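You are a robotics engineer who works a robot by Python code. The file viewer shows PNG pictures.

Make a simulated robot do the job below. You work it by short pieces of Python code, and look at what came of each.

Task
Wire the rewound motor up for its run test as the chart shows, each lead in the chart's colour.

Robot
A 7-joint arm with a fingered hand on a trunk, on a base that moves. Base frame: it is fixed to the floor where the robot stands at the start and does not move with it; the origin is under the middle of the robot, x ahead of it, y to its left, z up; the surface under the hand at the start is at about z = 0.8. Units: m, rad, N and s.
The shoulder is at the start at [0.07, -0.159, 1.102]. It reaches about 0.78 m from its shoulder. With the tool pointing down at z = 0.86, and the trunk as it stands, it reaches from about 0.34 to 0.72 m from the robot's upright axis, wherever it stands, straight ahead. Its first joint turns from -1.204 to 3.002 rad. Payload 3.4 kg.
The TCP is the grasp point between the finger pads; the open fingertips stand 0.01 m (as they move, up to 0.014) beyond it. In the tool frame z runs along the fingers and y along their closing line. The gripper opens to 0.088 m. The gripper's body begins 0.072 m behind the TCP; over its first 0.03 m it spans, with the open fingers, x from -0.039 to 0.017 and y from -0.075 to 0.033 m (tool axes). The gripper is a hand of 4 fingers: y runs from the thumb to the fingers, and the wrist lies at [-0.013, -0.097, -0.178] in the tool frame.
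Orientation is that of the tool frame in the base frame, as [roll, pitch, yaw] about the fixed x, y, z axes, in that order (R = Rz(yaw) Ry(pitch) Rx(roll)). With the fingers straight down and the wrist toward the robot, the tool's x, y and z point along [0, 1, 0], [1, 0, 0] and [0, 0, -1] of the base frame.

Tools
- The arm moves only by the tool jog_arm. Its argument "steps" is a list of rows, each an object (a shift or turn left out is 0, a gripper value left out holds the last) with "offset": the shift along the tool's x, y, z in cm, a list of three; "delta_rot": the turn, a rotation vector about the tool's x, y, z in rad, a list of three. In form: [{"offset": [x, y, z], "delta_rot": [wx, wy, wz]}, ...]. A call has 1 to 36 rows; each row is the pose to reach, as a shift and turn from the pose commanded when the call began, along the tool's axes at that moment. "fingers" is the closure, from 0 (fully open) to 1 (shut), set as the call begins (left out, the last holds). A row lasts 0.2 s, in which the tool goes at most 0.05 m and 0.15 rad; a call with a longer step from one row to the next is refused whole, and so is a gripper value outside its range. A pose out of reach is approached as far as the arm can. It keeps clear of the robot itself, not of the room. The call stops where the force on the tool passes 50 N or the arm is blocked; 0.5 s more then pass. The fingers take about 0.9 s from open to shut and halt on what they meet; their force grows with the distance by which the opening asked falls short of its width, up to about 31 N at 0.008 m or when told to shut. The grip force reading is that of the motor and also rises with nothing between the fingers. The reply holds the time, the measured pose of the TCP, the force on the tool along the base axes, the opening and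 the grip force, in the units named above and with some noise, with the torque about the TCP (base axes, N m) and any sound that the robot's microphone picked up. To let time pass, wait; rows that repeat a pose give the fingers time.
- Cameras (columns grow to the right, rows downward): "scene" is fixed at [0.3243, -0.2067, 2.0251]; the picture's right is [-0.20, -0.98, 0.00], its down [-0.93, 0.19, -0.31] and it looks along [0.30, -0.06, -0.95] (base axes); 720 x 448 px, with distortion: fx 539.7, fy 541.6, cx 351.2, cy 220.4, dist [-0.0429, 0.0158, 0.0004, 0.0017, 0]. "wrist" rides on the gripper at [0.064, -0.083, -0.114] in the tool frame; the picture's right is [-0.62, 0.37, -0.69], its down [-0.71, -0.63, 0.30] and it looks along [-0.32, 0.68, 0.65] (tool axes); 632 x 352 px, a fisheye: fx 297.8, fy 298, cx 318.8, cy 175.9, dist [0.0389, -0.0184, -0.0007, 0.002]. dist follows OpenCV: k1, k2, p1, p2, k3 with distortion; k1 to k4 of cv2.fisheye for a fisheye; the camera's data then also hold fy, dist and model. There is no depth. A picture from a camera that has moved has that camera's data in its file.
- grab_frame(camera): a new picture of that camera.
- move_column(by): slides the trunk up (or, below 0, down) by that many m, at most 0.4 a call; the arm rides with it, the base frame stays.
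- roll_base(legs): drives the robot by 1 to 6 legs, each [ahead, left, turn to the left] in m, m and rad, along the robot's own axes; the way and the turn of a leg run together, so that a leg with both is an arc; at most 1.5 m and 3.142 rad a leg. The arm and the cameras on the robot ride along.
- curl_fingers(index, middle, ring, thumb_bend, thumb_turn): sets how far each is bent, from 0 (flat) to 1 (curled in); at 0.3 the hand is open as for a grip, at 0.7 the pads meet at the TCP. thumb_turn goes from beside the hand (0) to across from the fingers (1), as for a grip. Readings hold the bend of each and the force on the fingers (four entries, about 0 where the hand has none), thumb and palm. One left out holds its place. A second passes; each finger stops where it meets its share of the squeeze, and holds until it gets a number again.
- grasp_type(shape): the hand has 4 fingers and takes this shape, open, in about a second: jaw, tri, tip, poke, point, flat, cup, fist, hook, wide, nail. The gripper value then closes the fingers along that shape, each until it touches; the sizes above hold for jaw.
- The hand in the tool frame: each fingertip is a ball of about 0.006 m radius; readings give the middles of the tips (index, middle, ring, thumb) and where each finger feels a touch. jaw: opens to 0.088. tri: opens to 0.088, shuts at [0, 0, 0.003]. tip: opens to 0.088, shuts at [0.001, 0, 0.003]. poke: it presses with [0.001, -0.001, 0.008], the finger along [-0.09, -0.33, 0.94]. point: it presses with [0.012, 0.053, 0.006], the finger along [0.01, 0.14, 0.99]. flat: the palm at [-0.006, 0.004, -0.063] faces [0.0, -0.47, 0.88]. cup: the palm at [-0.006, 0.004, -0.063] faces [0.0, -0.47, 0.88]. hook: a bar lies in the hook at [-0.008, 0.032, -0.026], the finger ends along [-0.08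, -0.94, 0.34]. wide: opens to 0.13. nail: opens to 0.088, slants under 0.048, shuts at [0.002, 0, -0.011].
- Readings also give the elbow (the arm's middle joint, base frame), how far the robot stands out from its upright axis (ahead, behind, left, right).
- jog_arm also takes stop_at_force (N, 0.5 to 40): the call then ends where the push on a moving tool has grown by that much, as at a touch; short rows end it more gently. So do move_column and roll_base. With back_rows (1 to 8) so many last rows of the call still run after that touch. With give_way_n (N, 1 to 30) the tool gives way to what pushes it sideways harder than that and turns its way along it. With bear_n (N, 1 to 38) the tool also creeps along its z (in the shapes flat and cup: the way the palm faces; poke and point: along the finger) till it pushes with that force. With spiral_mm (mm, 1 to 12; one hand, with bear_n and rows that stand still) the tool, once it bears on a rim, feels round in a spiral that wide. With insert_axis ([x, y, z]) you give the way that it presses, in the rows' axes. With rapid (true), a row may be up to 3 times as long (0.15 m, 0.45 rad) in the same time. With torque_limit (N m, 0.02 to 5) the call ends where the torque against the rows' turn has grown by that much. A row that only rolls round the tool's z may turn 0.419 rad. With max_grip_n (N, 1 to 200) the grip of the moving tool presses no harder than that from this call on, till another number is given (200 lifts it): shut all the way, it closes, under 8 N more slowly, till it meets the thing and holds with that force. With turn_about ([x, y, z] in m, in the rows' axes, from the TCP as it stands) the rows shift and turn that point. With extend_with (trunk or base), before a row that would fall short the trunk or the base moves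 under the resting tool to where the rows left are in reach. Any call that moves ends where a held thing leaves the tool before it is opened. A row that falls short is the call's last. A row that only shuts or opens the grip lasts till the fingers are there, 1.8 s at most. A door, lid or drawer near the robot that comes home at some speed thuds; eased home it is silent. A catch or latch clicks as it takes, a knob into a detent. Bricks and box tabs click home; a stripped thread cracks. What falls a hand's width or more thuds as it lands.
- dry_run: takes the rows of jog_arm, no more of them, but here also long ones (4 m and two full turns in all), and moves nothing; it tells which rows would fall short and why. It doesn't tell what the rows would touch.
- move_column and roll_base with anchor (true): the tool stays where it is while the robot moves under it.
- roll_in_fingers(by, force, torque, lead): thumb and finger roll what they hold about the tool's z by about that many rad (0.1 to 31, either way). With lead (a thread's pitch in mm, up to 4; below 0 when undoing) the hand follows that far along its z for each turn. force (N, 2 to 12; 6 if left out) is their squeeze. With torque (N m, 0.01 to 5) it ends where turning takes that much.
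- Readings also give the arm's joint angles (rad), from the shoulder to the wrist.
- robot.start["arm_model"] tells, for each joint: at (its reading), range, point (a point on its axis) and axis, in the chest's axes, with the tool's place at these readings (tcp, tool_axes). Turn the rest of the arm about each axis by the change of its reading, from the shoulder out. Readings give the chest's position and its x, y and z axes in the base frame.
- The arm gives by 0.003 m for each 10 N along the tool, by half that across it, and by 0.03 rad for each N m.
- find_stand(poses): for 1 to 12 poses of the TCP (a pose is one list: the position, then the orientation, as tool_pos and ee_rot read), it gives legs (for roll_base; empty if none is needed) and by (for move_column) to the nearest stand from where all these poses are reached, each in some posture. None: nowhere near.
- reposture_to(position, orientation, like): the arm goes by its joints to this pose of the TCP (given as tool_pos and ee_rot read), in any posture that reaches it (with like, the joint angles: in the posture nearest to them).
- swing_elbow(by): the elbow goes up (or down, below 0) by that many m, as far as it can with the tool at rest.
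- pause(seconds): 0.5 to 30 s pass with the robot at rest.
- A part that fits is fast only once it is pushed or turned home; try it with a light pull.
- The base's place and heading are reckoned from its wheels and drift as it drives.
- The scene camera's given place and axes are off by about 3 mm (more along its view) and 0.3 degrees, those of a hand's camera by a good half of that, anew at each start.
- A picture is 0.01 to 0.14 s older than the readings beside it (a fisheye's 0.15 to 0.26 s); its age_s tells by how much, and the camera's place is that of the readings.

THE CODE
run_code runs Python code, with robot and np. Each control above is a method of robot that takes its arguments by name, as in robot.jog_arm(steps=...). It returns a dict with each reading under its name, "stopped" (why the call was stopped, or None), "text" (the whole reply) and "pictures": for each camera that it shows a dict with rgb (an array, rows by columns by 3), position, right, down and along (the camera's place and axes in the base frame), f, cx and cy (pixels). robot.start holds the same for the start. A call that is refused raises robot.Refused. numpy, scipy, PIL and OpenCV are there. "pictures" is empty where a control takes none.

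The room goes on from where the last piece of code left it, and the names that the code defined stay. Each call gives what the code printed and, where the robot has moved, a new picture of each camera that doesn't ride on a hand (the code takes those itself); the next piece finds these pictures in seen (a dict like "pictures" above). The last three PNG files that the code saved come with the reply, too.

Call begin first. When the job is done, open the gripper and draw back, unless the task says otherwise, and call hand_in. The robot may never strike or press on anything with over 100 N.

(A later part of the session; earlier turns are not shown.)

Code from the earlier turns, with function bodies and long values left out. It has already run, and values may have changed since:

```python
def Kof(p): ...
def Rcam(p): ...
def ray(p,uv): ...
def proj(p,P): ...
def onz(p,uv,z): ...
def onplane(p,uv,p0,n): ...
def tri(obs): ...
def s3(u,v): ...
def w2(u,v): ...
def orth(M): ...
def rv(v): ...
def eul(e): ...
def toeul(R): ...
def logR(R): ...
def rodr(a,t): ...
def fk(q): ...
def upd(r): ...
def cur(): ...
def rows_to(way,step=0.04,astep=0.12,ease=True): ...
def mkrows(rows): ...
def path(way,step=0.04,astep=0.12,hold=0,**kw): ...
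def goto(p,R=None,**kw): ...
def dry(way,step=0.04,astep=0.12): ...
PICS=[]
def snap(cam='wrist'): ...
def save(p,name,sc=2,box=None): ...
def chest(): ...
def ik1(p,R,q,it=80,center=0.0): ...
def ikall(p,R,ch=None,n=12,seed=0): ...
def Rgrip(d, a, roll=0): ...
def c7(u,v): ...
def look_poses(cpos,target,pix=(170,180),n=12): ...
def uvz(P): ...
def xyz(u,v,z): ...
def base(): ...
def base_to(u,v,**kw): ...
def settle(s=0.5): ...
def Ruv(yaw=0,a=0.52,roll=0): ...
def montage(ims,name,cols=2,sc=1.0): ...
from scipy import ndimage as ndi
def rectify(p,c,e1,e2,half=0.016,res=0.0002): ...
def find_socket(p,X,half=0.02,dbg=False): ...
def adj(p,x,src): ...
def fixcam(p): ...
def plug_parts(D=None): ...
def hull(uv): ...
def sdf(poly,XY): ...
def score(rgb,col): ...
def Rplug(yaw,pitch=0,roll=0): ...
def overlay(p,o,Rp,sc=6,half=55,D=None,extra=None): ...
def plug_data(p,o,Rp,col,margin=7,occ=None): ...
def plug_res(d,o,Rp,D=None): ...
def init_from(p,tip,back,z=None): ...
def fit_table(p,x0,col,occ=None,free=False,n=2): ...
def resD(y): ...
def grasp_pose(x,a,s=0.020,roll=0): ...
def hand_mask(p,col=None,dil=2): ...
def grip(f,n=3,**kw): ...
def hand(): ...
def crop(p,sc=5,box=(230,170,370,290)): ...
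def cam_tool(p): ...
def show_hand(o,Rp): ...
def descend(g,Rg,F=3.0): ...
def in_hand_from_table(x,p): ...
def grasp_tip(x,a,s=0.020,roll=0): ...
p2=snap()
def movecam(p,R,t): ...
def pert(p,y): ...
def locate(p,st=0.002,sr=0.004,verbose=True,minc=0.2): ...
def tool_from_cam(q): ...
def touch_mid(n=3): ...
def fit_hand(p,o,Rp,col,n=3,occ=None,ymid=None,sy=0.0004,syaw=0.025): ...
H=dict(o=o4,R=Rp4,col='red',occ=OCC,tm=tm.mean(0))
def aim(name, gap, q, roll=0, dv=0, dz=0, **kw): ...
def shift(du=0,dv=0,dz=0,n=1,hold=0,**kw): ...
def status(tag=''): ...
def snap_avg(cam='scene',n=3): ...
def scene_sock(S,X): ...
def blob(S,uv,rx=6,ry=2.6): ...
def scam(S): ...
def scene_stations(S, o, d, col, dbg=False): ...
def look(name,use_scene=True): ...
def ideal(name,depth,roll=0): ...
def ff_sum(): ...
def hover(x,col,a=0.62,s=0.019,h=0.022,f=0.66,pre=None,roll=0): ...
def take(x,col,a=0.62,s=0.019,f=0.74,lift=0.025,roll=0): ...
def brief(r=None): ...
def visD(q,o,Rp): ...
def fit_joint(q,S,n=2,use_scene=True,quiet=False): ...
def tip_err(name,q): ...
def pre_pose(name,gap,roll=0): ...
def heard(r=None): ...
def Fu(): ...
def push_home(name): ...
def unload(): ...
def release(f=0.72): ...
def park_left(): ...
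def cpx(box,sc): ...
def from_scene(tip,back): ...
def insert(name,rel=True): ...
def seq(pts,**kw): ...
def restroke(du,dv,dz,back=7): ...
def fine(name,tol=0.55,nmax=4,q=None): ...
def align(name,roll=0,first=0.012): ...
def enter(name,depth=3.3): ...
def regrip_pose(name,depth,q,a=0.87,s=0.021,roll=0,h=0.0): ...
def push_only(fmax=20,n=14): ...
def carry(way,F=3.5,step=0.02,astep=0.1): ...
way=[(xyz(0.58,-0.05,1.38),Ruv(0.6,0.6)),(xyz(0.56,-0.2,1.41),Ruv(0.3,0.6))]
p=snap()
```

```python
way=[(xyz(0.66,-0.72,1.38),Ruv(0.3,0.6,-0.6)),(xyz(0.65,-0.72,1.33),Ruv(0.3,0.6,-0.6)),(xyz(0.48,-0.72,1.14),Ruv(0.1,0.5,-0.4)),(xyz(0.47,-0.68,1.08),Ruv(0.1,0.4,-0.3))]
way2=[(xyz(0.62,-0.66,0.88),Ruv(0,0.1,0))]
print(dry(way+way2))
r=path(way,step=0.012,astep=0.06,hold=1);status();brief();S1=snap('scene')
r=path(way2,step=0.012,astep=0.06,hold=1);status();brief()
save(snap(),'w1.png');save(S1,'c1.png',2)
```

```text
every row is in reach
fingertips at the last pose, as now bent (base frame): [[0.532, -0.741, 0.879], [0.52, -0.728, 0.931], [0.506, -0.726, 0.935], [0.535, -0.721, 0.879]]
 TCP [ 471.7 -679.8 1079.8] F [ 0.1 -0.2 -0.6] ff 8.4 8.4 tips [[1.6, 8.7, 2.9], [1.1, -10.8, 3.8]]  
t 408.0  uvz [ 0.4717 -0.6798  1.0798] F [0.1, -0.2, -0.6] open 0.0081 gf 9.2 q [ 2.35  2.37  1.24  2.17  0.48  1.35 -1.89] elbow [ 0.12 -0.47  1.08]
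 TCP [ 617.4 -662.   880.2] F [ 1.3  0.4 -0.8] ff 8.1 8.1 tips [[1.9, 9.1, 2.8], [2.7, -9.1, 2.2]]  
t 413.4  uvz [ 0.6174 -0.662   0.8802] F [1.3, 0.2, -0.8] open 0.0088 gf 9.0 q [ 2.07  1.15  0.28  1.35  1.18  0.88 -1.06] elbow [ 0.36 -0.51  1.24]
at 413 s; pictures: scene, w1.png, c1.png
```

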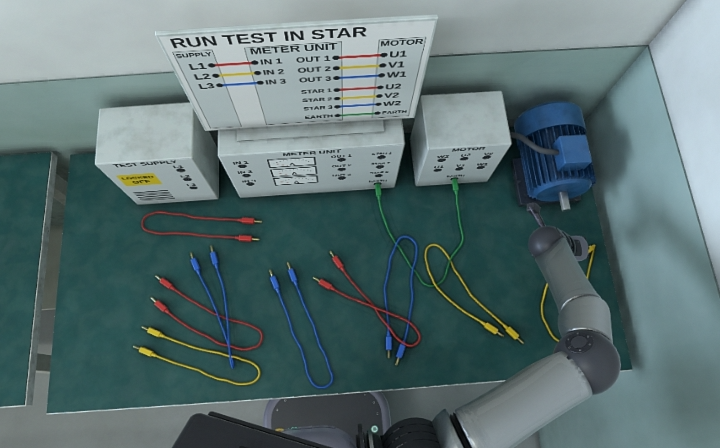

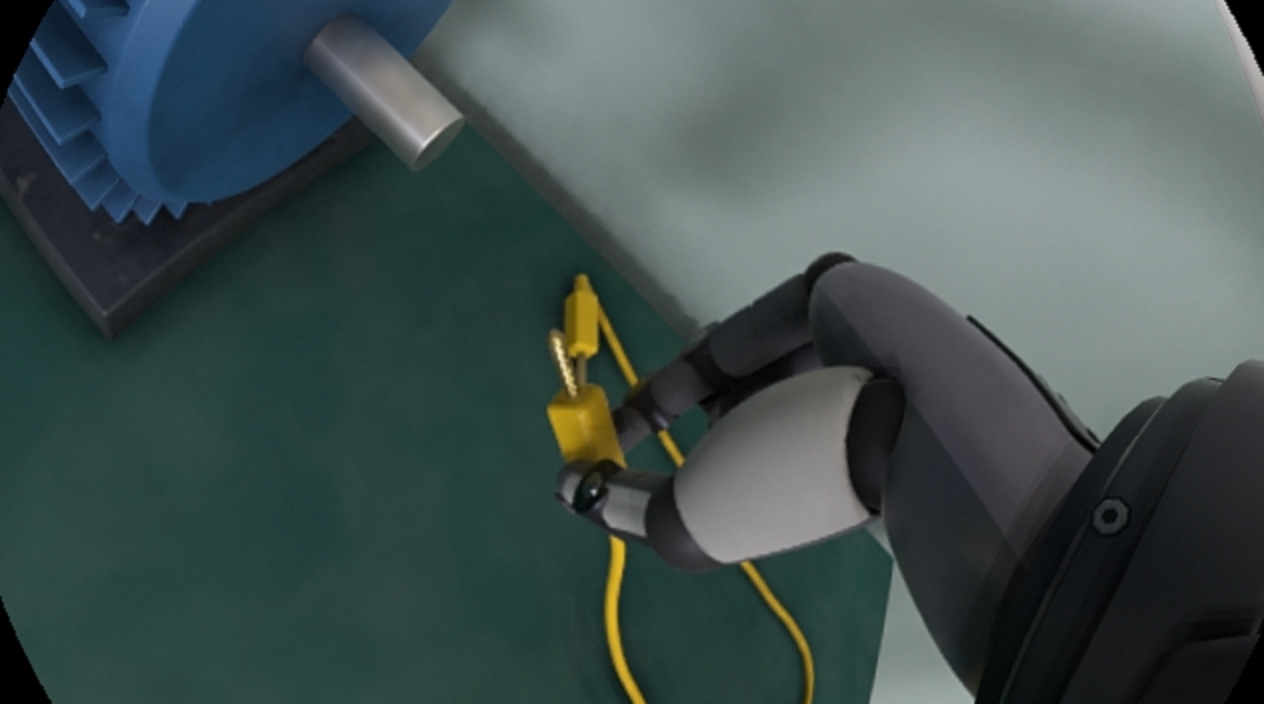

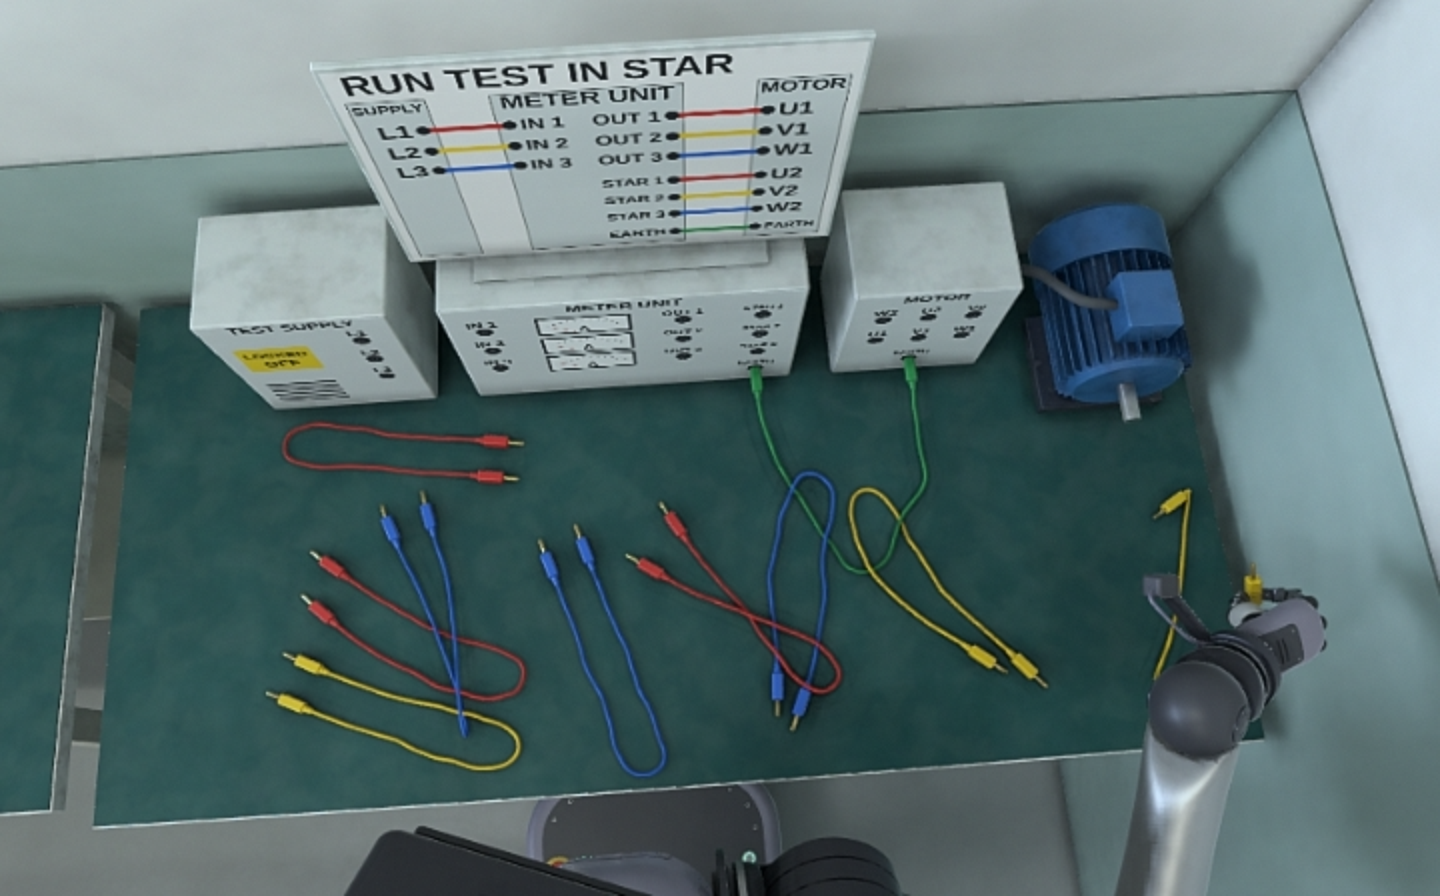

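```python
r=path([(xyz(0.61,-0.655,0.835),Ruv(0,-0.1,0)),(xyz(0.61,-0.655,0.817),Ruv(0,-0.1,0))],step=0.008,astep=0.05,hold=1);status()
p1=snap()
r=grip(0.7,4);r=goto(cur()[0]+xyz(-0.01,0,0.06),step=0.015)
r=goto(xyz(0.52,-0.56,0.9),Ruv(0,0.5),hold=1);settle();brief()
save(snap(),'w1.png')
```

```text
TCP [ 611.6 -656.6  816.1] F [-0.9 -0.5 -0.1] ff 8.2 8.2 tips [[0.5, 7.7, 3.0], [1.3, -11.4, 2.2]]  
t 421.9  uvz [ 0.5186 -0.561   0.9001] F [0.1, 0.1, -0.3] open 0.0279 gf 0.1 q [ 2.91  1.09 -0.74  2.2   0.3   0.92  0.08] elbow [ 0.29 -0.51  1.31]
at 422 s; pictures: scene, w1.png
```

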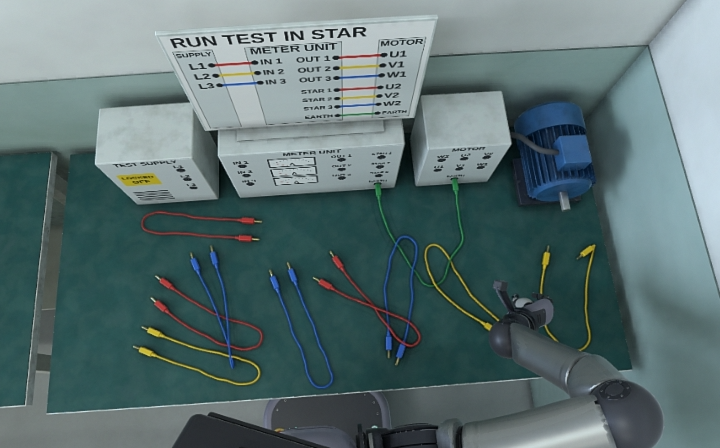

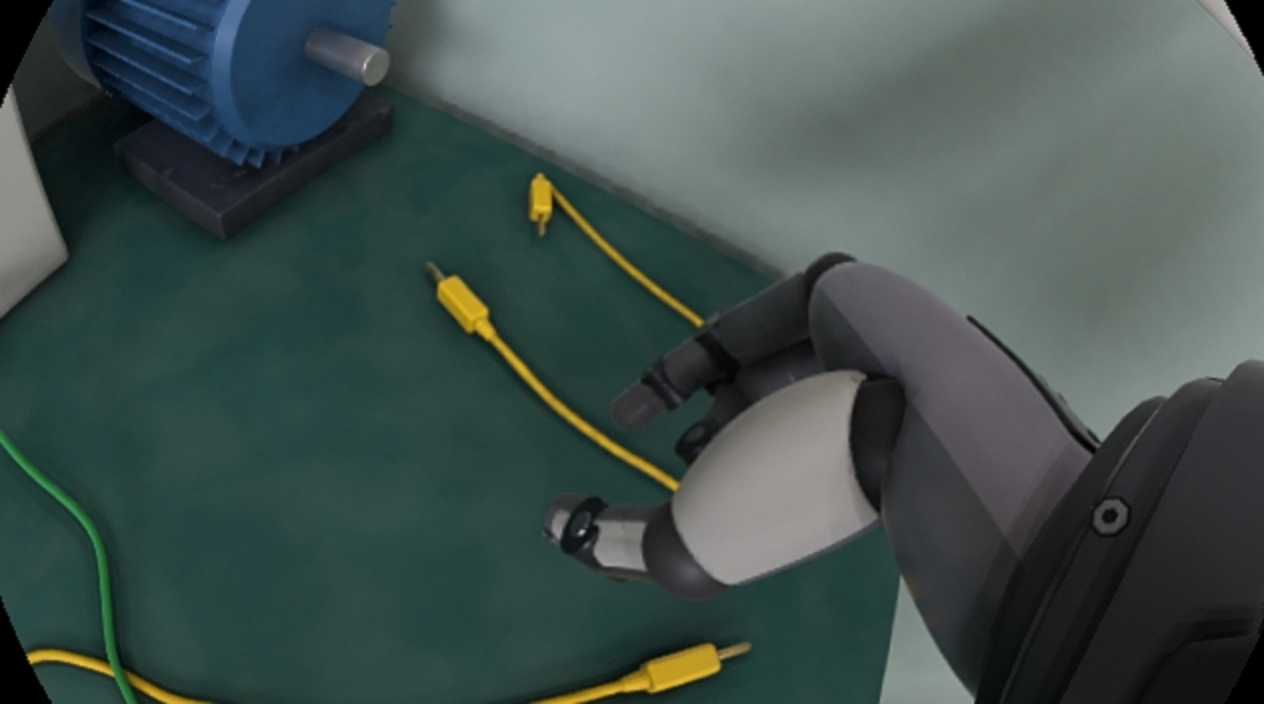

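```python
c=cpx((0,0),2)
x3=from_scene(c(1008,672),c(972,648))
g,Rg=grasp_tip(x3,0.5)
for m,q,el in sorted(ikall(g,Rg,n=20),key=lambda x:-x[0])[:5]: print(round(m,2),np.round(q,2),np.round(uvz(el),2))
way=[(xyz(0.55,-0.5,0.93),Ruv(-1.0,0.5)),(g+[0,0,0.08],Rg),(g,Rg),(g+[0,0,0.1],Rg),(xyz(0.6,-0.42,1.05),Ruv(-1.0,0.5)),(xyz(0.66,-0.3,1.2),Ruv(0,0.6,-0.3))]
print(dry(way))
```

```text
plug face uvz [ 0.459 -0.515  0.806] yaw rel -129
0.59 [ 1.61  0.94  0.53  1.28 -0.96 -1.42 -2.28] [ 0.42 -0.48  1.19]
0.53 [ 1.54  0.99  0.67  1.28 -1.06 -1.47 -2.25] [ 0.41 -0.48  1.18]
0.49 [1.47 1.04 0.8  1.28 2.01 1.52 0.92] [ 0.4  -0.49  1.17]
0.47 [1.45 1.05 0.85 1.28 1.98 1.54 0.93] [ 0.4  -0.49  1.17]
0.29 [ 1.29 -0.11 -1.1   1.28 -2.14  1.44 -0.18] [ 0.51 -0.25  1.12]
every row is in reach
fingertips at the last pose, as now bent (base frame): [[0.616, -0.399, 1.203], [0.59, -0.364, 1.227], [0.574, -0.361, 1.224], [0.62, -0.361, 1.193]]
at 422 s; pictures: scene
```

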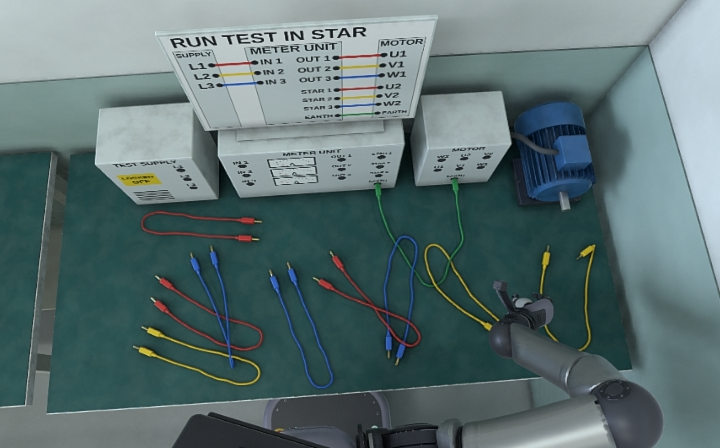

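```python
x3,im=hover(x3,'yellow',a=0.5,pre=way[:2]);brief();save(im,'m.png',1);save(PICS[-1],'w1.png')
```

```text
hover fit shift mm [-0.9  1.6] deg 1.5 rms 0.132 pose err [1.5 0.2 0.6]
t 427.4  uvz [ 0.4737 -0.4982  0.8325] F [0.0, -0.5, 0.1] open 0.0307 gf 0.1 q [1.72 0.97 0.47 1.37 2.16 1.44 0.89] elbow [ 0.42 -0.48  1.21]
at 427 s; pictures: scene, m.png, w1.png
```

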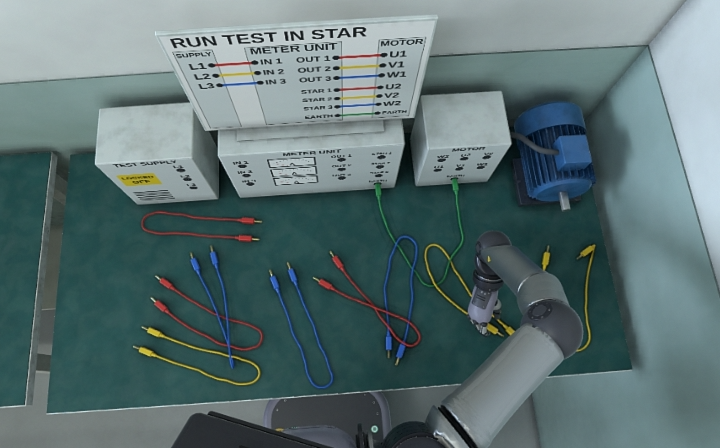

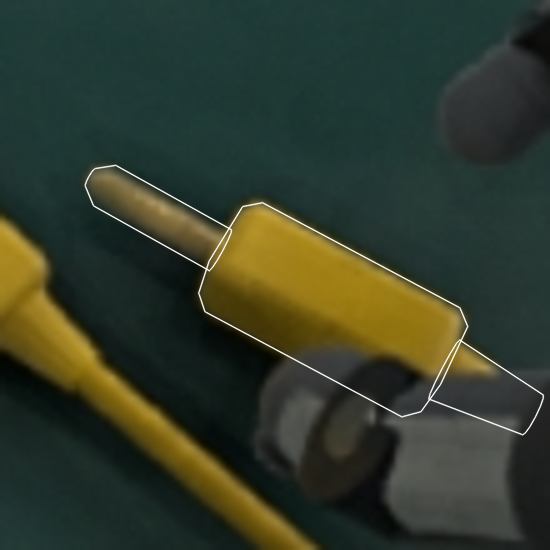

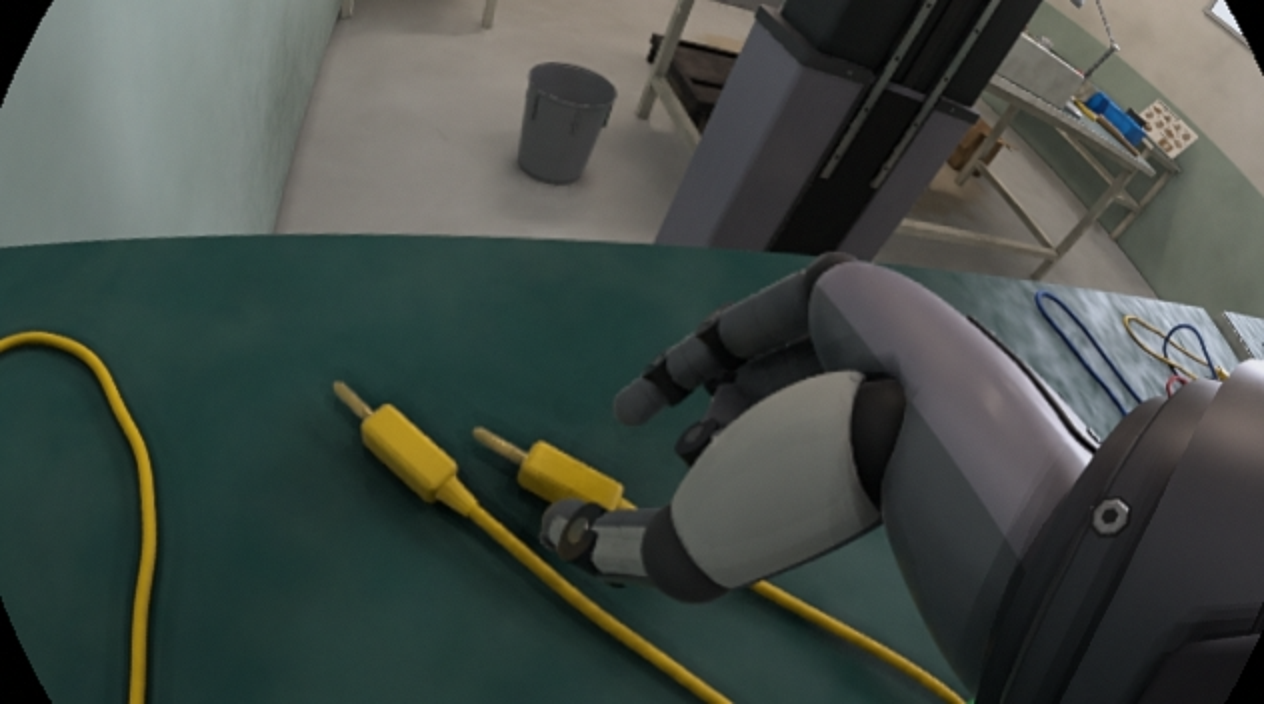

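```python
im0=take(x3,'yellow',a=0.5,f=0.76)
way=[(cur()[0]+[0,0,0.05],None),(xyz(0.60,-0.42,1.02),Ruv(-1.0,0.5)),(xyz(0.69,-0.35,1.15),Ruv(0,0.6,-0.2))]
way2=[(xyz(0.70,-0.33,1.30),Ruv(0.3,0.6,-0.5))]
print(dry(way+way2+[(xyz(0.66,-0.38,1.41),Ruv(0.3,0.6,-0.6))]))
r=path(way,step=0.015,astep=0.08,hold=1);status();brief();p1=snap()
r=carry(way2);brief();p2=snap()
montage([p1,p2],'m.png',2,1.5)
```

```text
down 1 TCP-g [ 0.9 -0.8  2. ] ff [0.1, 0.0, 0.0, 0.0, 0.6, 0.1]
in hand: face [15.6  0.2 14.8] tip [31.3  0.3 23.6] tilt 29.2 yaw 0.4 roll 0.2
open 0.0092 gf 9.3 ff [8.2, 0.0, 0.1, 0.0, 8.1, 0.1] tips [[1.7, 8.1, 2.9], [-6.9, -2.9, -47.5], [0.5, -11.0, 2.1]] touch [[0.0012, 0.0057, 0.0028], None, None, [0.0011, -0.0073, 0.0023]] F [-0.12, 0.33, -0.25]
open 0.0092 gf 8.7 ff [8.3, 0.1, 0.1, 0.0, 8.1, 0.1] tips [[1.7, 8.1, 2.9], [-6.9, -2.9, -47.5], [0.5, -11.0, 2.1]] touch [[0.0005, 0.0052, 0.0028], None, None, [0.0009, -0.0068, 0.0024]] F [0.25, -0.35, -0.03]
in hand: face [16.6 -0.9 14.6] tip [31.4 -1.  24.8] tilt 34.4 yaw -0.3 roll 0.2
Traceback (most recent call last):
  File "code64", line 5, in <module>
    print(dry(way+way2+[(xyz(0.66,-0.38,1.41),Ruv(0.3,0.6,-0.6))]))
          ~~~^^^^^^^^^^^^^^^^^^^^^^^^^^^^^^^^^^^^^^^^^^^^^^^^^^^^^
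  File "code3", line 55, in dry
    r=robot.dry_run(steps=mkrows(way)); return r['text']
                          ~~~~~~^^^^^
  File "code3", line 43, in mkrows
    return [{'offset':[float(x) for x in R0.T@(p-p0)*100],'delta_rot':[float(x) for x in logR(R0.T@R)]} for p,R in rows]
                                                                                              ~~~~^~
ValueError: matmul: Input operand 1 does not have enough dimensions (has 0, gufunc core with signature (n?,k),(k,m?)->(n?,m?) requires 1)
at 435 s; pictures: scene
```

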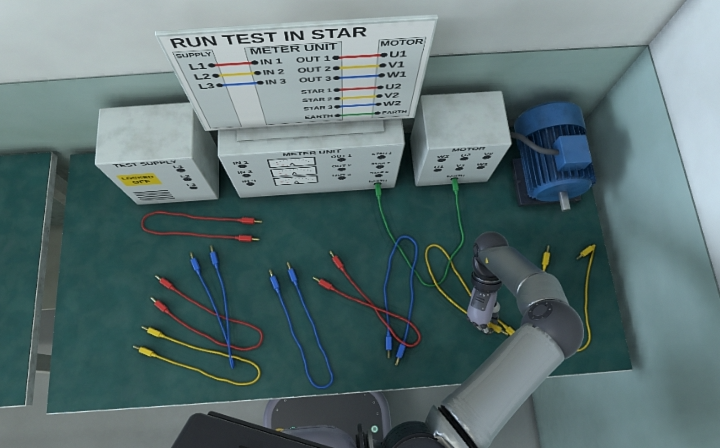

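```python
def dry(way):
    R=cur()[1]; w=[]
    for p,Rn in way:
        R=R if Rn is None else Rn; w.append((np.array(p,float),R))
    return robot.dry_run(steps=mkrows(w))['text'].split('\n')[0]
def go(way,**kw):
    t=dry(way)
    if not t.startswith('every row'): print(t); raise RuntimeError('not in reach')
    kw.setdefault('hold',1); return path(way,**kw)
print(dry(way+way2+[(xyz(0.66,-0.38,1.41),Ruv(0.3,0.6,-0.6))]))
r=go(way,step=0.015,astep=0.08);status();brief();p1=snap()
r=carry(way2);brief();p2=snap()
montage([p1,p2],'m.png',2,1.5)
```

```text
every row is in reach
 TCP [ 688.5 -349.8 1152.8] F [-0.4  0.6 -0.6] ff 8.0 8.0 tips [[1.1, 9.0, 3.2], [0.2, -11.4, 2.3]]  
t 442.2  uvz [ 0.6885 -0.3498  1.1528] F [-0.3, 0.6, -0.6] open 0.0079 gf 8.5 q [ 2.59  0.66  0.58  2.09  1.25  1.55 -0.29] elbow [ 0.39 -0.42  1.39]
 TCP [ 699.9 -329.7 1301. ] F [0.5 0.3 0.4] ff 7.8 7.9 tips [[0.8, 7.7, 2.9], [0.2, -11.4, 2.3]]  
t 449.2  uvz [ 0.6999 -0.3297  1.301 ] F [0.5, 0.2, 0.4] open 0.009 gf 9.4 q [ 2.76  0.72  0.78  2.04  1.08  1.62 -0.83] elbow [ 0.35 -0.43  1.4 ]
at 449 s; pictures: scene, m.png
```

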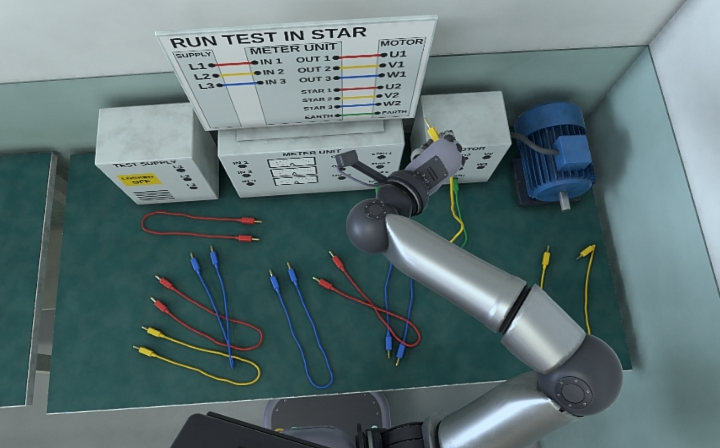

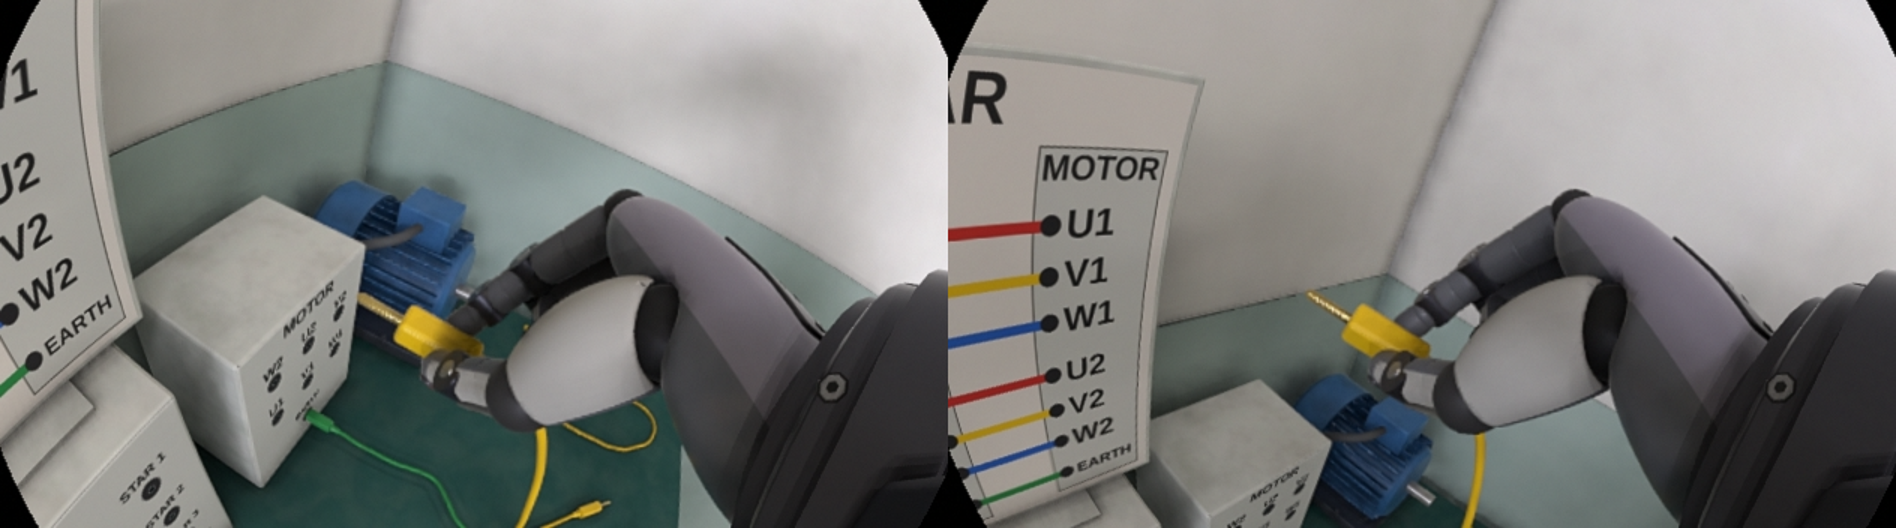

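```python
r=carry([(xyz(0.70,-0.33,1.43),Ruv(0.3,0.6,-0.6))]);settle(1);S1=snap('scene')
r=go([(xyz(0.62,-0.57,1.42),Ruv(0.3,0.6,-0.6))],step=0.012);status();brief();settle(1)
save(S1,'c1.png',4,(350,130,600,380))
```

```text
TCP [ 701.6 -331.1 1428.6] F [-0.5  1.3  0.5] ff 7.8 8.0 tips [[0.8, 7.7, 2.9], [0.2, -11.4, 2.3]]  
 TCP [ 618.2 -567.4 1420.2] F [-0.  -0.5  0.4] ff 7.8 7.9 tips [[0.8, 7.7, 2.9], [-1.2, -10.9, 2.0]]  
t 461.8  uvz [ 0.6182 -0.5674  1.4202] F [-0.1, -0.5, 0.4] open 0.0077 gf 9.1 q [ 2.71  1.42  1.3   1.81  0.75  1.56 -1.88] elbow [ 0.28 -0.53  1.27]
at 463 s; pictures: scene, c1.png
```

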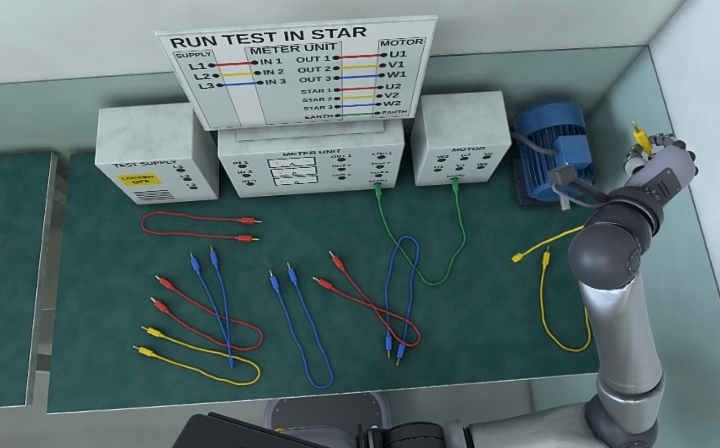

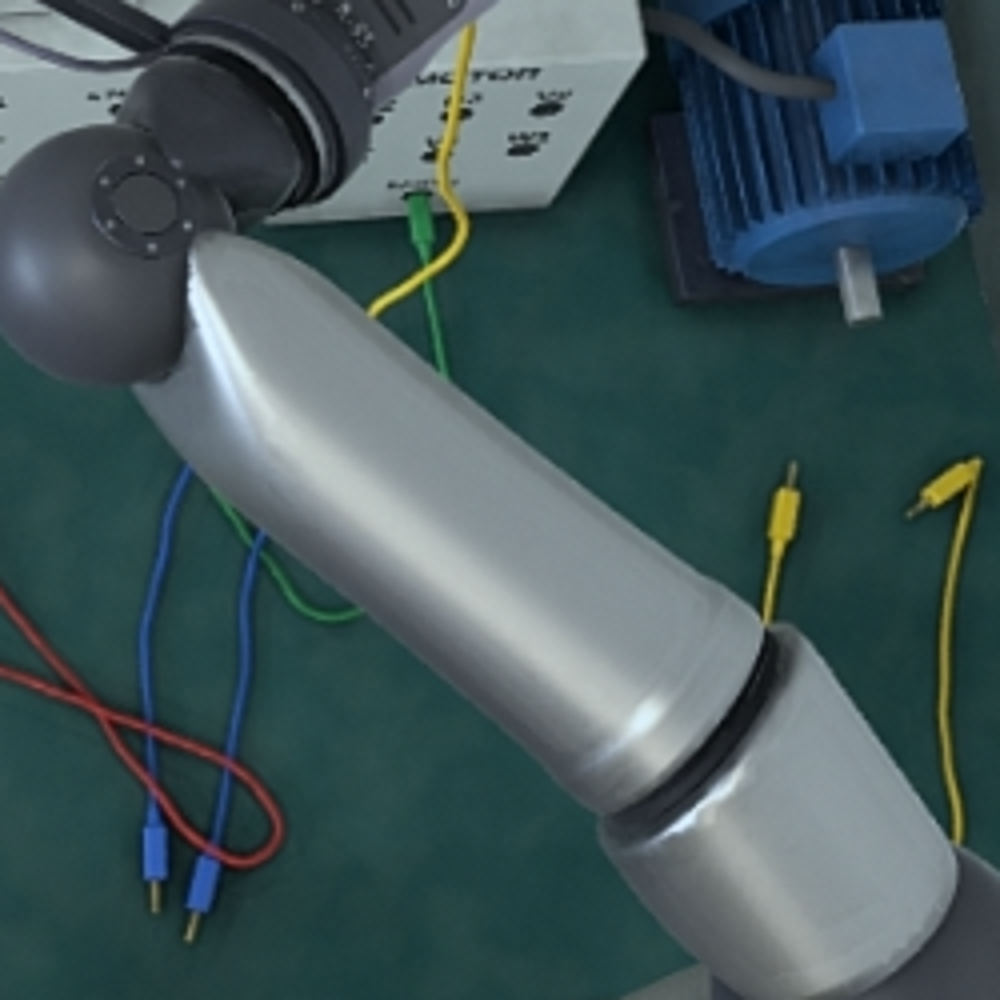

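```python
way=[(xyz(0.66,-0.59,1.37),Ruv(0.3,0.6,-0.6)),(xyz(0.60,-0.59,1.33),Ruv(0.3,0.6,-0.6)),(xyz(0.47,-0.59,1.16),Ruv(0.1,0.5,-0.4)),(xyz(0.47,-0.55,1.08),Ruv(0.1,0.4,-0.3)),(xyz(0.60,-0.53,0.86),Ruv(0,0.25,0))]
r=go(way,step=0.012,astep=0.06);status();brief()
save(snap(),'w1.png')
```

```text
would fall short: row 4, 5 (row 4: joint 4 at its end (1 is at the shoulder); short by 0.086 m and 0.14 rad; another posture of the arm reaches the last pose; with extend_with the robot looks for a place from which the rows are in reach)
Traceback (most recent call last):
  File "code67", line 3, in <module>
    r=go(way,step=0.012,astep=0.06);status();brief()
  File "code65", line 9, in go
    if not t.startswith('every row'): print(t); raise RuntimeError('not in reach')
                                                ^^^^^^^^^^^^^^^^^^^^^^^^^^^^^^^^^^
RuntimeError: not in reach
at 466 s; pictures: scene
```

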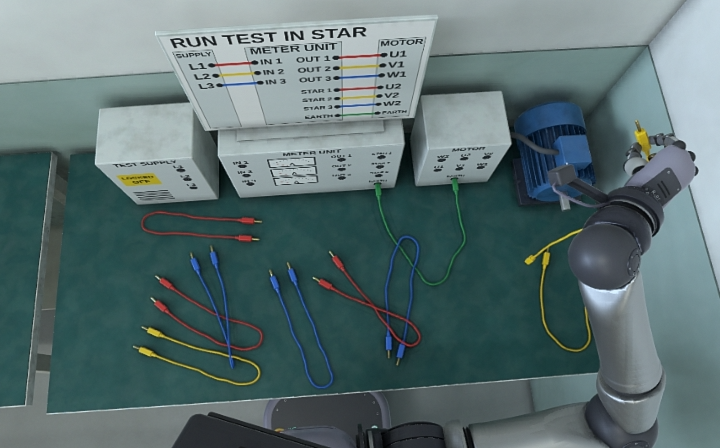

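```python
settle(3)
for att in [(0.1,0.1,0.0),(-0.3,0.2,0.0),(0.2,0.2,0.3),(0.6,0.1,0.2),(0.3,0.0,0.4)]:
    way=[(xyz(0.66,-0.59,1.37),Ruv(0.3,0.6,-0.6)),(xyz(0.61,-0.59,1.33),Ruv(0.3,0.6,-0.5)),(xyz(0.50,-0.60,1.16),Ruv(att[0],0.35,att[2]-0.2)),(xyz(0.49,-0.57,1.07),Ruv(*att)),(xyz(0.60,-0.53,0.86),Ruv(0,0.25,0))]
    t=dry(way);print(att,t[:150])
    if t.startswith('every'): break
r=go(way,step=0.012,astep=0.06);status();brief()
save(snap(),'w1.png')
```

```text
(0.1, 0.1, 0.0) every row is in reach
 TCP [ 600.9 -531.6  858.6] F [-0.5  0.5 -1.3] ff 8.3 8.3 tips [[0.8, 8.3, 3.1], [0.6, -11.2, 1.6]]  
t 481.8  uvz [ 0.6009 -0.5316  0.8586] F [-0.4, 0.6, -1.3] open 0.0076 gf 8.8 q [ 2.01  1.25  0.42  1.85  0.75  1.15 -0.52] elbow [ 0.35 -0.52  1.23]
at 482 s; pictures: scene, w1.png
```

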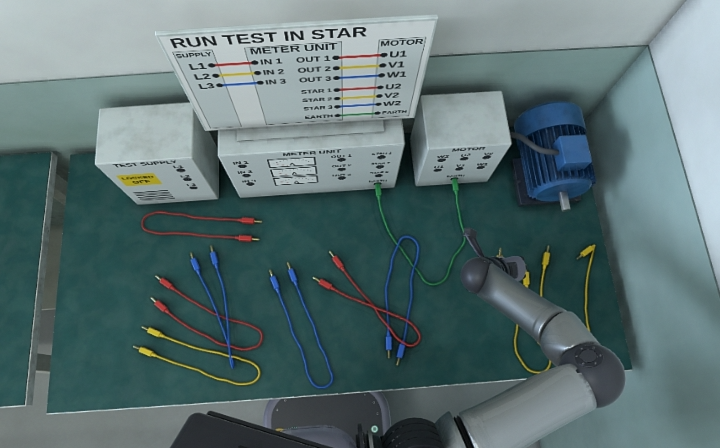

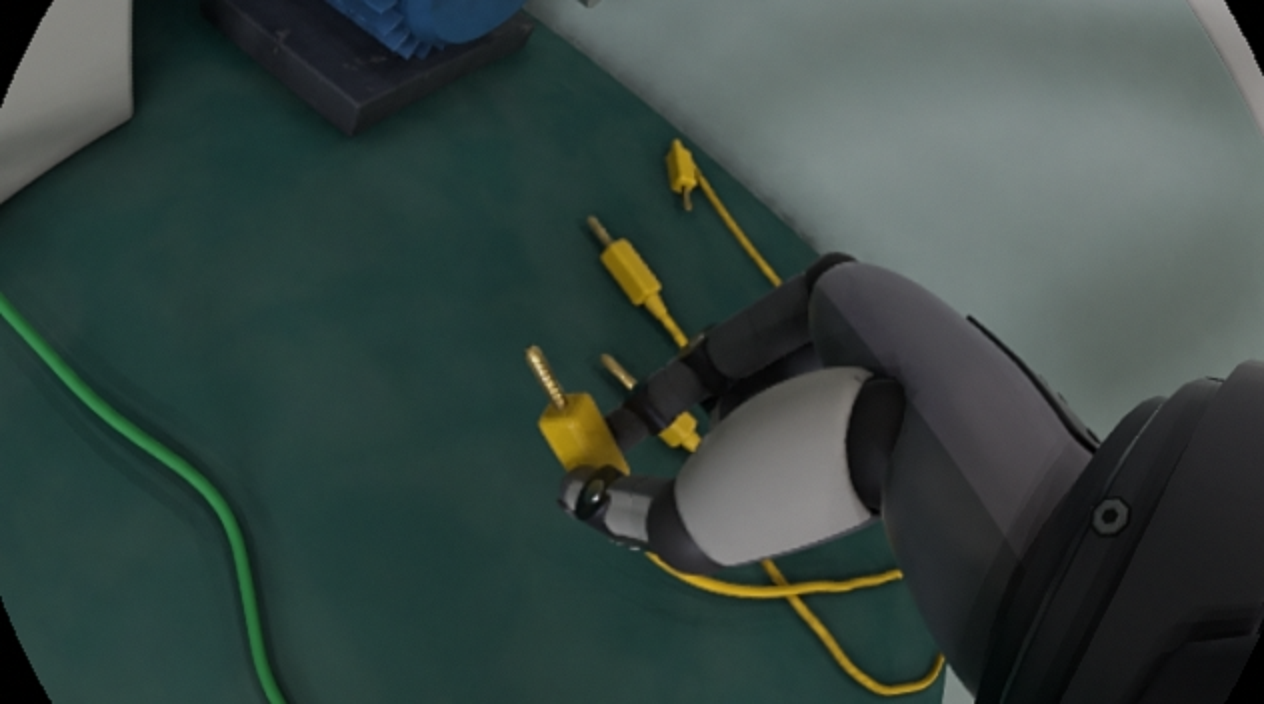

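```python
r=path([(xyz(0.605,-0.535,0.832),Ruv(0,-0.1,0)),(xyz(0.605,-0.535,0.817),Ruv(0,-0.1,0))],step=0.008,astep=0.05,hold=1);status()
r=grip(0.7,4);r=goto(cur()[0]+xyz(-0.01,0,0.06),step=0.015)
r=go([(xyz(0.6,-0.5,0.95),Ruv(0,0.4)),(xyz(0.68,-0.16,0.9),Ruv(0.4,0.5)),(xyz(0.58,-0.14,0.88),Ruv(0.4,0.5))]);settle();brief()
pr=fixcam(snap());save(pr,'w1.png')
```

```text
TCP [ 605.9 -533.   816.8] F [-0.4 -0.3 -1. ] ff 8.3 8.3 tips [[0.8, 8.3, 3.1], [0.6, -11.2, 1.6]]  
t 492.3  uvz [ 0.5762 -0.1402  0.877 ] F [0.1, 0.2, 0.1] open 0.0256 gf 0.1 q [1.65 0.25 0.82 2.16 0.81 1.65 0.32] elbow [ 0.52 -0.3   1.21]
at 492 s; pictures: scene, w1.png
```

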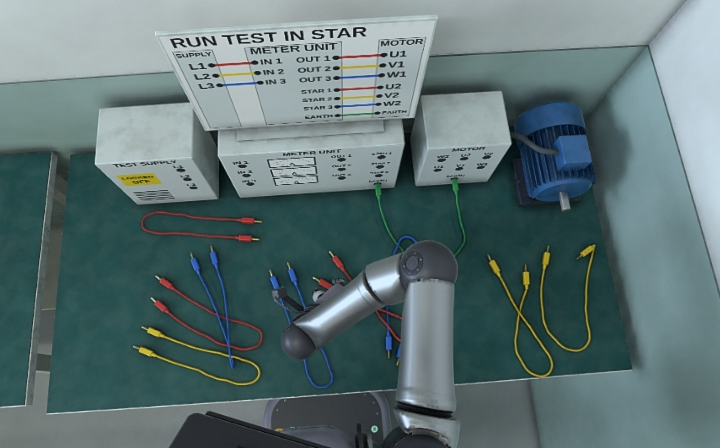

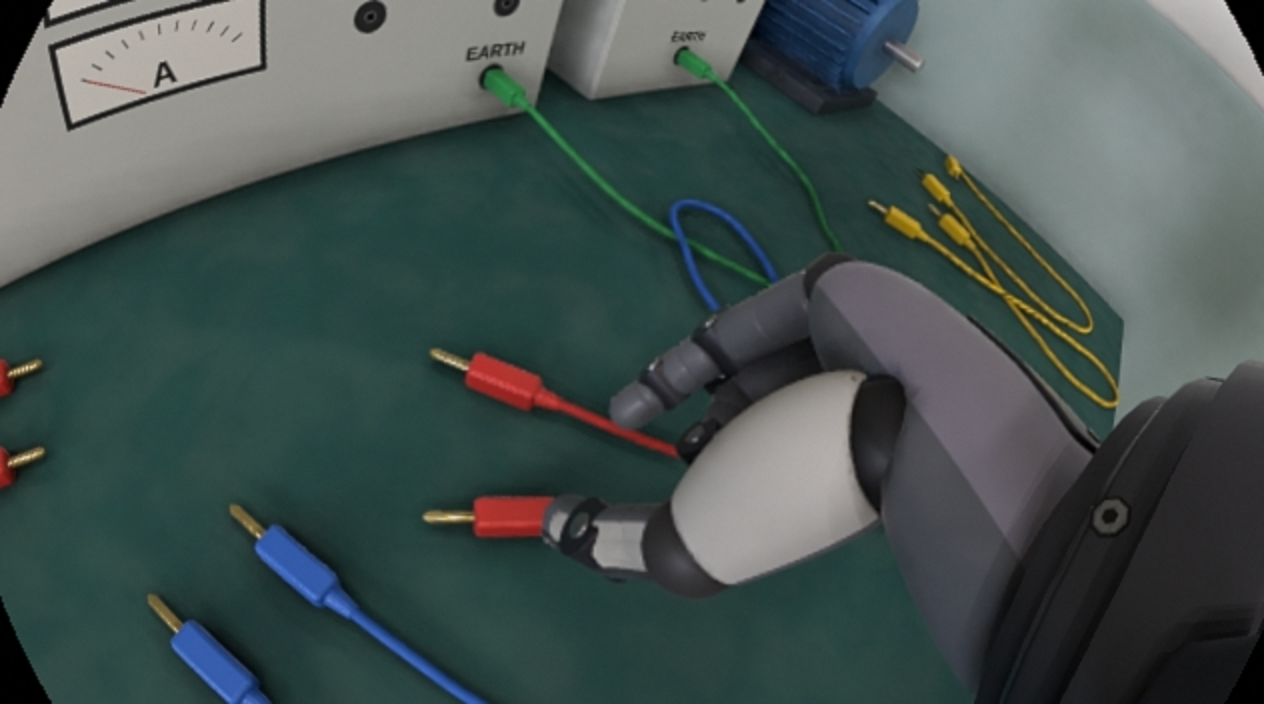

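```python
A=0.72
def from_wrist(p,tip,back,sc=2):
    x=init_from(p,(np.array(tip)+.5)/sc-.5,(np.array(back)+.5)/sc-.5); print('plug face uvz',np.round(uvz(x[:3]),3),'yaw rel',round(np.degrees(x[3]+0.1263))); return x
xb=from_wrist(pr,(231,506),(335,598))
xb,im=hover(xb,'blue',a=A);brief()
im0=take(xb,'blue',a=A,f=0.76)
montage([im,im0],'m.png')
```

```text
plug face uvz [ 0.636 -0.057  0.806] yaw rel 18
hover fit shift mm [-0.8  0.2] deg -0.6 rms 0.099 pose err [-0.2 -0.5  2.2]
t 494.7  uvz [ 0.6155 -0.0643  0.8336] F [-0.7, 0.2, 0.0] open 0.0278 gf 0.0 q [ 1.43 -0.03  0.83  1.75  0.72  1.68  0.46] elbow [ 0.52 -0.23  1.15]
down 2 TCP-g [1.8 0.5 1.6] ff [0.0, 0.0, 0.0, 0.0, 0.5, 0.0]
in hand: face [12.   0.2 17.2] tip [25.4  0.1 29.1] tilt 41.6 yaw -0.4 roll 0.1
open 0.0073 gf 9.2 ff [8.4, 0.0, 0.1, 0.0, 8.6, 0.0] tips [[1.0, 8.2, 2.5], [-7.7, -2.9, -48.9], [0.3, -12.1, 2.3]] touch [[0.0012, 0.0035, 0.0029], None, None, [0.0001, -0.0084, 0.0027]] F [0.09, -0.01, 0.18]
open 0.0074 gf 9.1 ff [8.4, 0.0, 0.1, 0.0, 8.3, 0.0] tips [[1.0, 8.2, 2.5], [-7.7, -2.9, -48.9], [0.3, -12.1, 2.3]] touch [[0.0013, 0.0042, 0.0029], None, None, [0.0001, -0.0078, 0.0014]] F [0.11, 0.04, -0.2]
in hand: face [12.6 -2.1 17.5] tip [25.6 -2.2 29.9] tilt 43.7 yaw -0.3 roll 0.1
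at 503 s; pictures: scene, m.png
```

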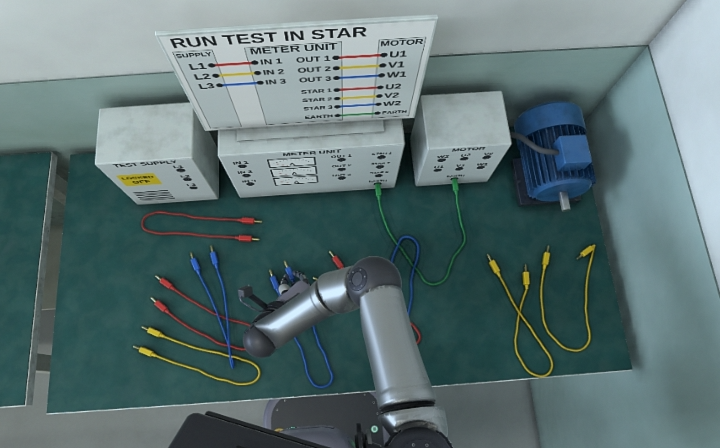

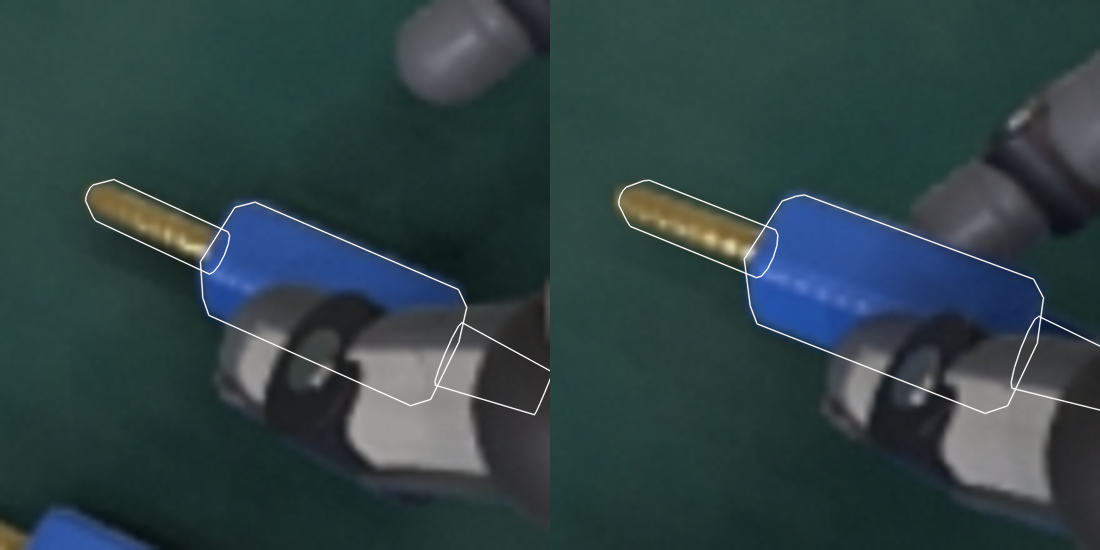

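```python
def coarse(p):
    pc=cam_tool(p); sc=score(p['rgb'],H['col']); br=score(p['rgb'],'brass'); best=None
    for dp in np.radians(np.arange(-60,25,2.5)):
      for dy in np.radians([-5,0,5]):
        Rr=rv([0,0,dy])@rv([0,-dp,0]); o=H['tm']+Rr@(H['o']-H['tm']); Rp=Rr@H['R']
        P=lambda xs,ys:proj(pc,o+np.array([(x,y,z) for x in xs for y,z in ys])@Rp.T)
        smp=lambda im,uv:ndi.map_coordinates(im,[uv[:,1],uv[:,0]],order=1)
        b=smp(sc,P([-0.002,-0.006],[(0,0),(0.004,-0.004),(-0.004,0.004)])); pin=smp(br,P([0.006,0.010,0.014],[(0,0)]))
        v=np.clip(b,0,50).mean()/50+np.clip(pin,0,50).mean()/50-0.15*abs(dp)-0.5*abs(dy)
        if best is None or v>best[0]: best=(v,o,Rp,dp,dy)
    H['o'],H['R']=best[1],best[2]; print('coarse',round(best[0],2),np.round(np.degrees(best[3:]),1))
def refit_free():
    settle();p=snap();coarse(p)
    H['o'],H['R'],e=fit_hand(cam_tool(p),H['o'],H['R'],H['col'],occ=H['occ'],ymid=H['tm']);show_hand(H['o'],H['R']);return p
def to_socket(name,roll,via):
    P,R=pre_pose(name,0.05,roll)
    go(via+[(P+[0,0,0.01],R)],step=0.02,astep=0.08);status()
    refit_free()
    P,R=pre_pose(name,0.03,roll); go([(P,R)],step=0.015,astep=0.08);brief()
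    return align(name,roll)
ims=to_socket('W1',-0.15,[(xyz(0.66,-0.09,0.93),Ruv(0.2,A)),(xyz(0.70,-0.25,0.98),Ruv(0,A)),(xyz(0.71,-0.45,0.96),Ruv(0,A))])
montage(ims,'m.png')
```

```text
TCP [ 733.6 -512.   910.7] F [0.6 1.  0.3] ff 8.3 8.7 tips [[1.0, 8.2, 2.5], [1.0, -11.8, 2.6]]  
coarse 1.97 [-10.   0.]
in hand: face [15.1 -1.6 15. ] tip [30.2 -1.2 24.9] tilt 33.2 yaw 1.0 roll 0.0
t 513.9  uvz [ 0.7531 -0.5122  0.8997] F [-0.6, -0.6, -0.3] open 0.0072 gf 9.3 q [ 1.76  0.89  0.63  1.5   0.63  1.08 -0.22] elbow [ 0.44 -0.46  1.23]
locate ['U2', 'V2', 'U1', 'V1', 'W1'] dt [ 1.4  0.8 -0.6] dr [-1.4  2.3  0.1] rms px 0.03
  scene [(31, 0.03), (88, -0.12)] used 2 in hand: face [15.4 -2.5 13.9] tip [30.8 -2.5 23.3] tilt 31.3 yaw 0.1 roll -0.1
  tip rel W1 (u,v,z) mm [-29.6   1.9   1.3] yaw,pitch deg [1.3 1.7]
locate ['U2', 'V2', 'V1', 'W1'] dt [ 0.9  0.4 -0.6] dr [-0.5  2.8  0.1] rms px 0.01
  scene [(21, 0.01), (85, -0.06)] used 2 in hand: face [15.6 -2.2 14.1] tip [31.4 -2.6 22.7] tilt 28.6 yaw -1.3 roll 0.1
  tip rel W1 (u,v,z) mm [-11.    0.9   1. ] yaw,pitch deg [1.7 2.6]
locate ['W2', 'U2', 'V2', 'V1', 'W1'] dt [ 0.8  0.8 -0.7] dr [-0.5  2.5 -0. ] rms px 0.06
  scene [(21, 0.03), (77, -0.07)] used 2 in hand: face [15.6 -2.  14.2] tip [31.4 -2.2 22.9] tilt 29.0 yaw -0.7 roll 0.3
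  tip rel W1 (u,v,z) mm [-11.   -0.5  -0.4] yaw,pitch deg [-0.5 -0.5]
locate ['W2', 'U2', 'V2', 'V1', 'W1'] dt [ 1.4  0.6 -1.1] dr [-2.7  3.3 -0.2] rms px 0.06
  scene [(17, 0.04), (74, -0.1)] used 2 in hand: face [15.9 -2.1 13.8] tip [31.9 -2.4 22. ] tilt 27.2 yaw -1.0 roll 0.3
  tip rel W1 (u,v,z) mm [-2.1  0.8  0.7] yaw,pitch deg [0.1 1.3]
locate ['W2', 'U2', 'V2', 'V1', 'W1'] dt [ 0.9  0.1 -0.8] dr [-1.9  3.   1.1] rms px 0.04
  scene [(18, 0.02), (73, -0.08)] used 2 in hand: face [15.9 -2.1 13.7] tip [31.9 -2.4 21.9] tilt 27.3 yaw -1.0 roll 0.3
  tip rel W1 (u,v,z) mm [-3.2 -0.2 -0.2] yaw,pitch deg [0.1 1.2]
at 521 s; pictures: scene, m.png
```

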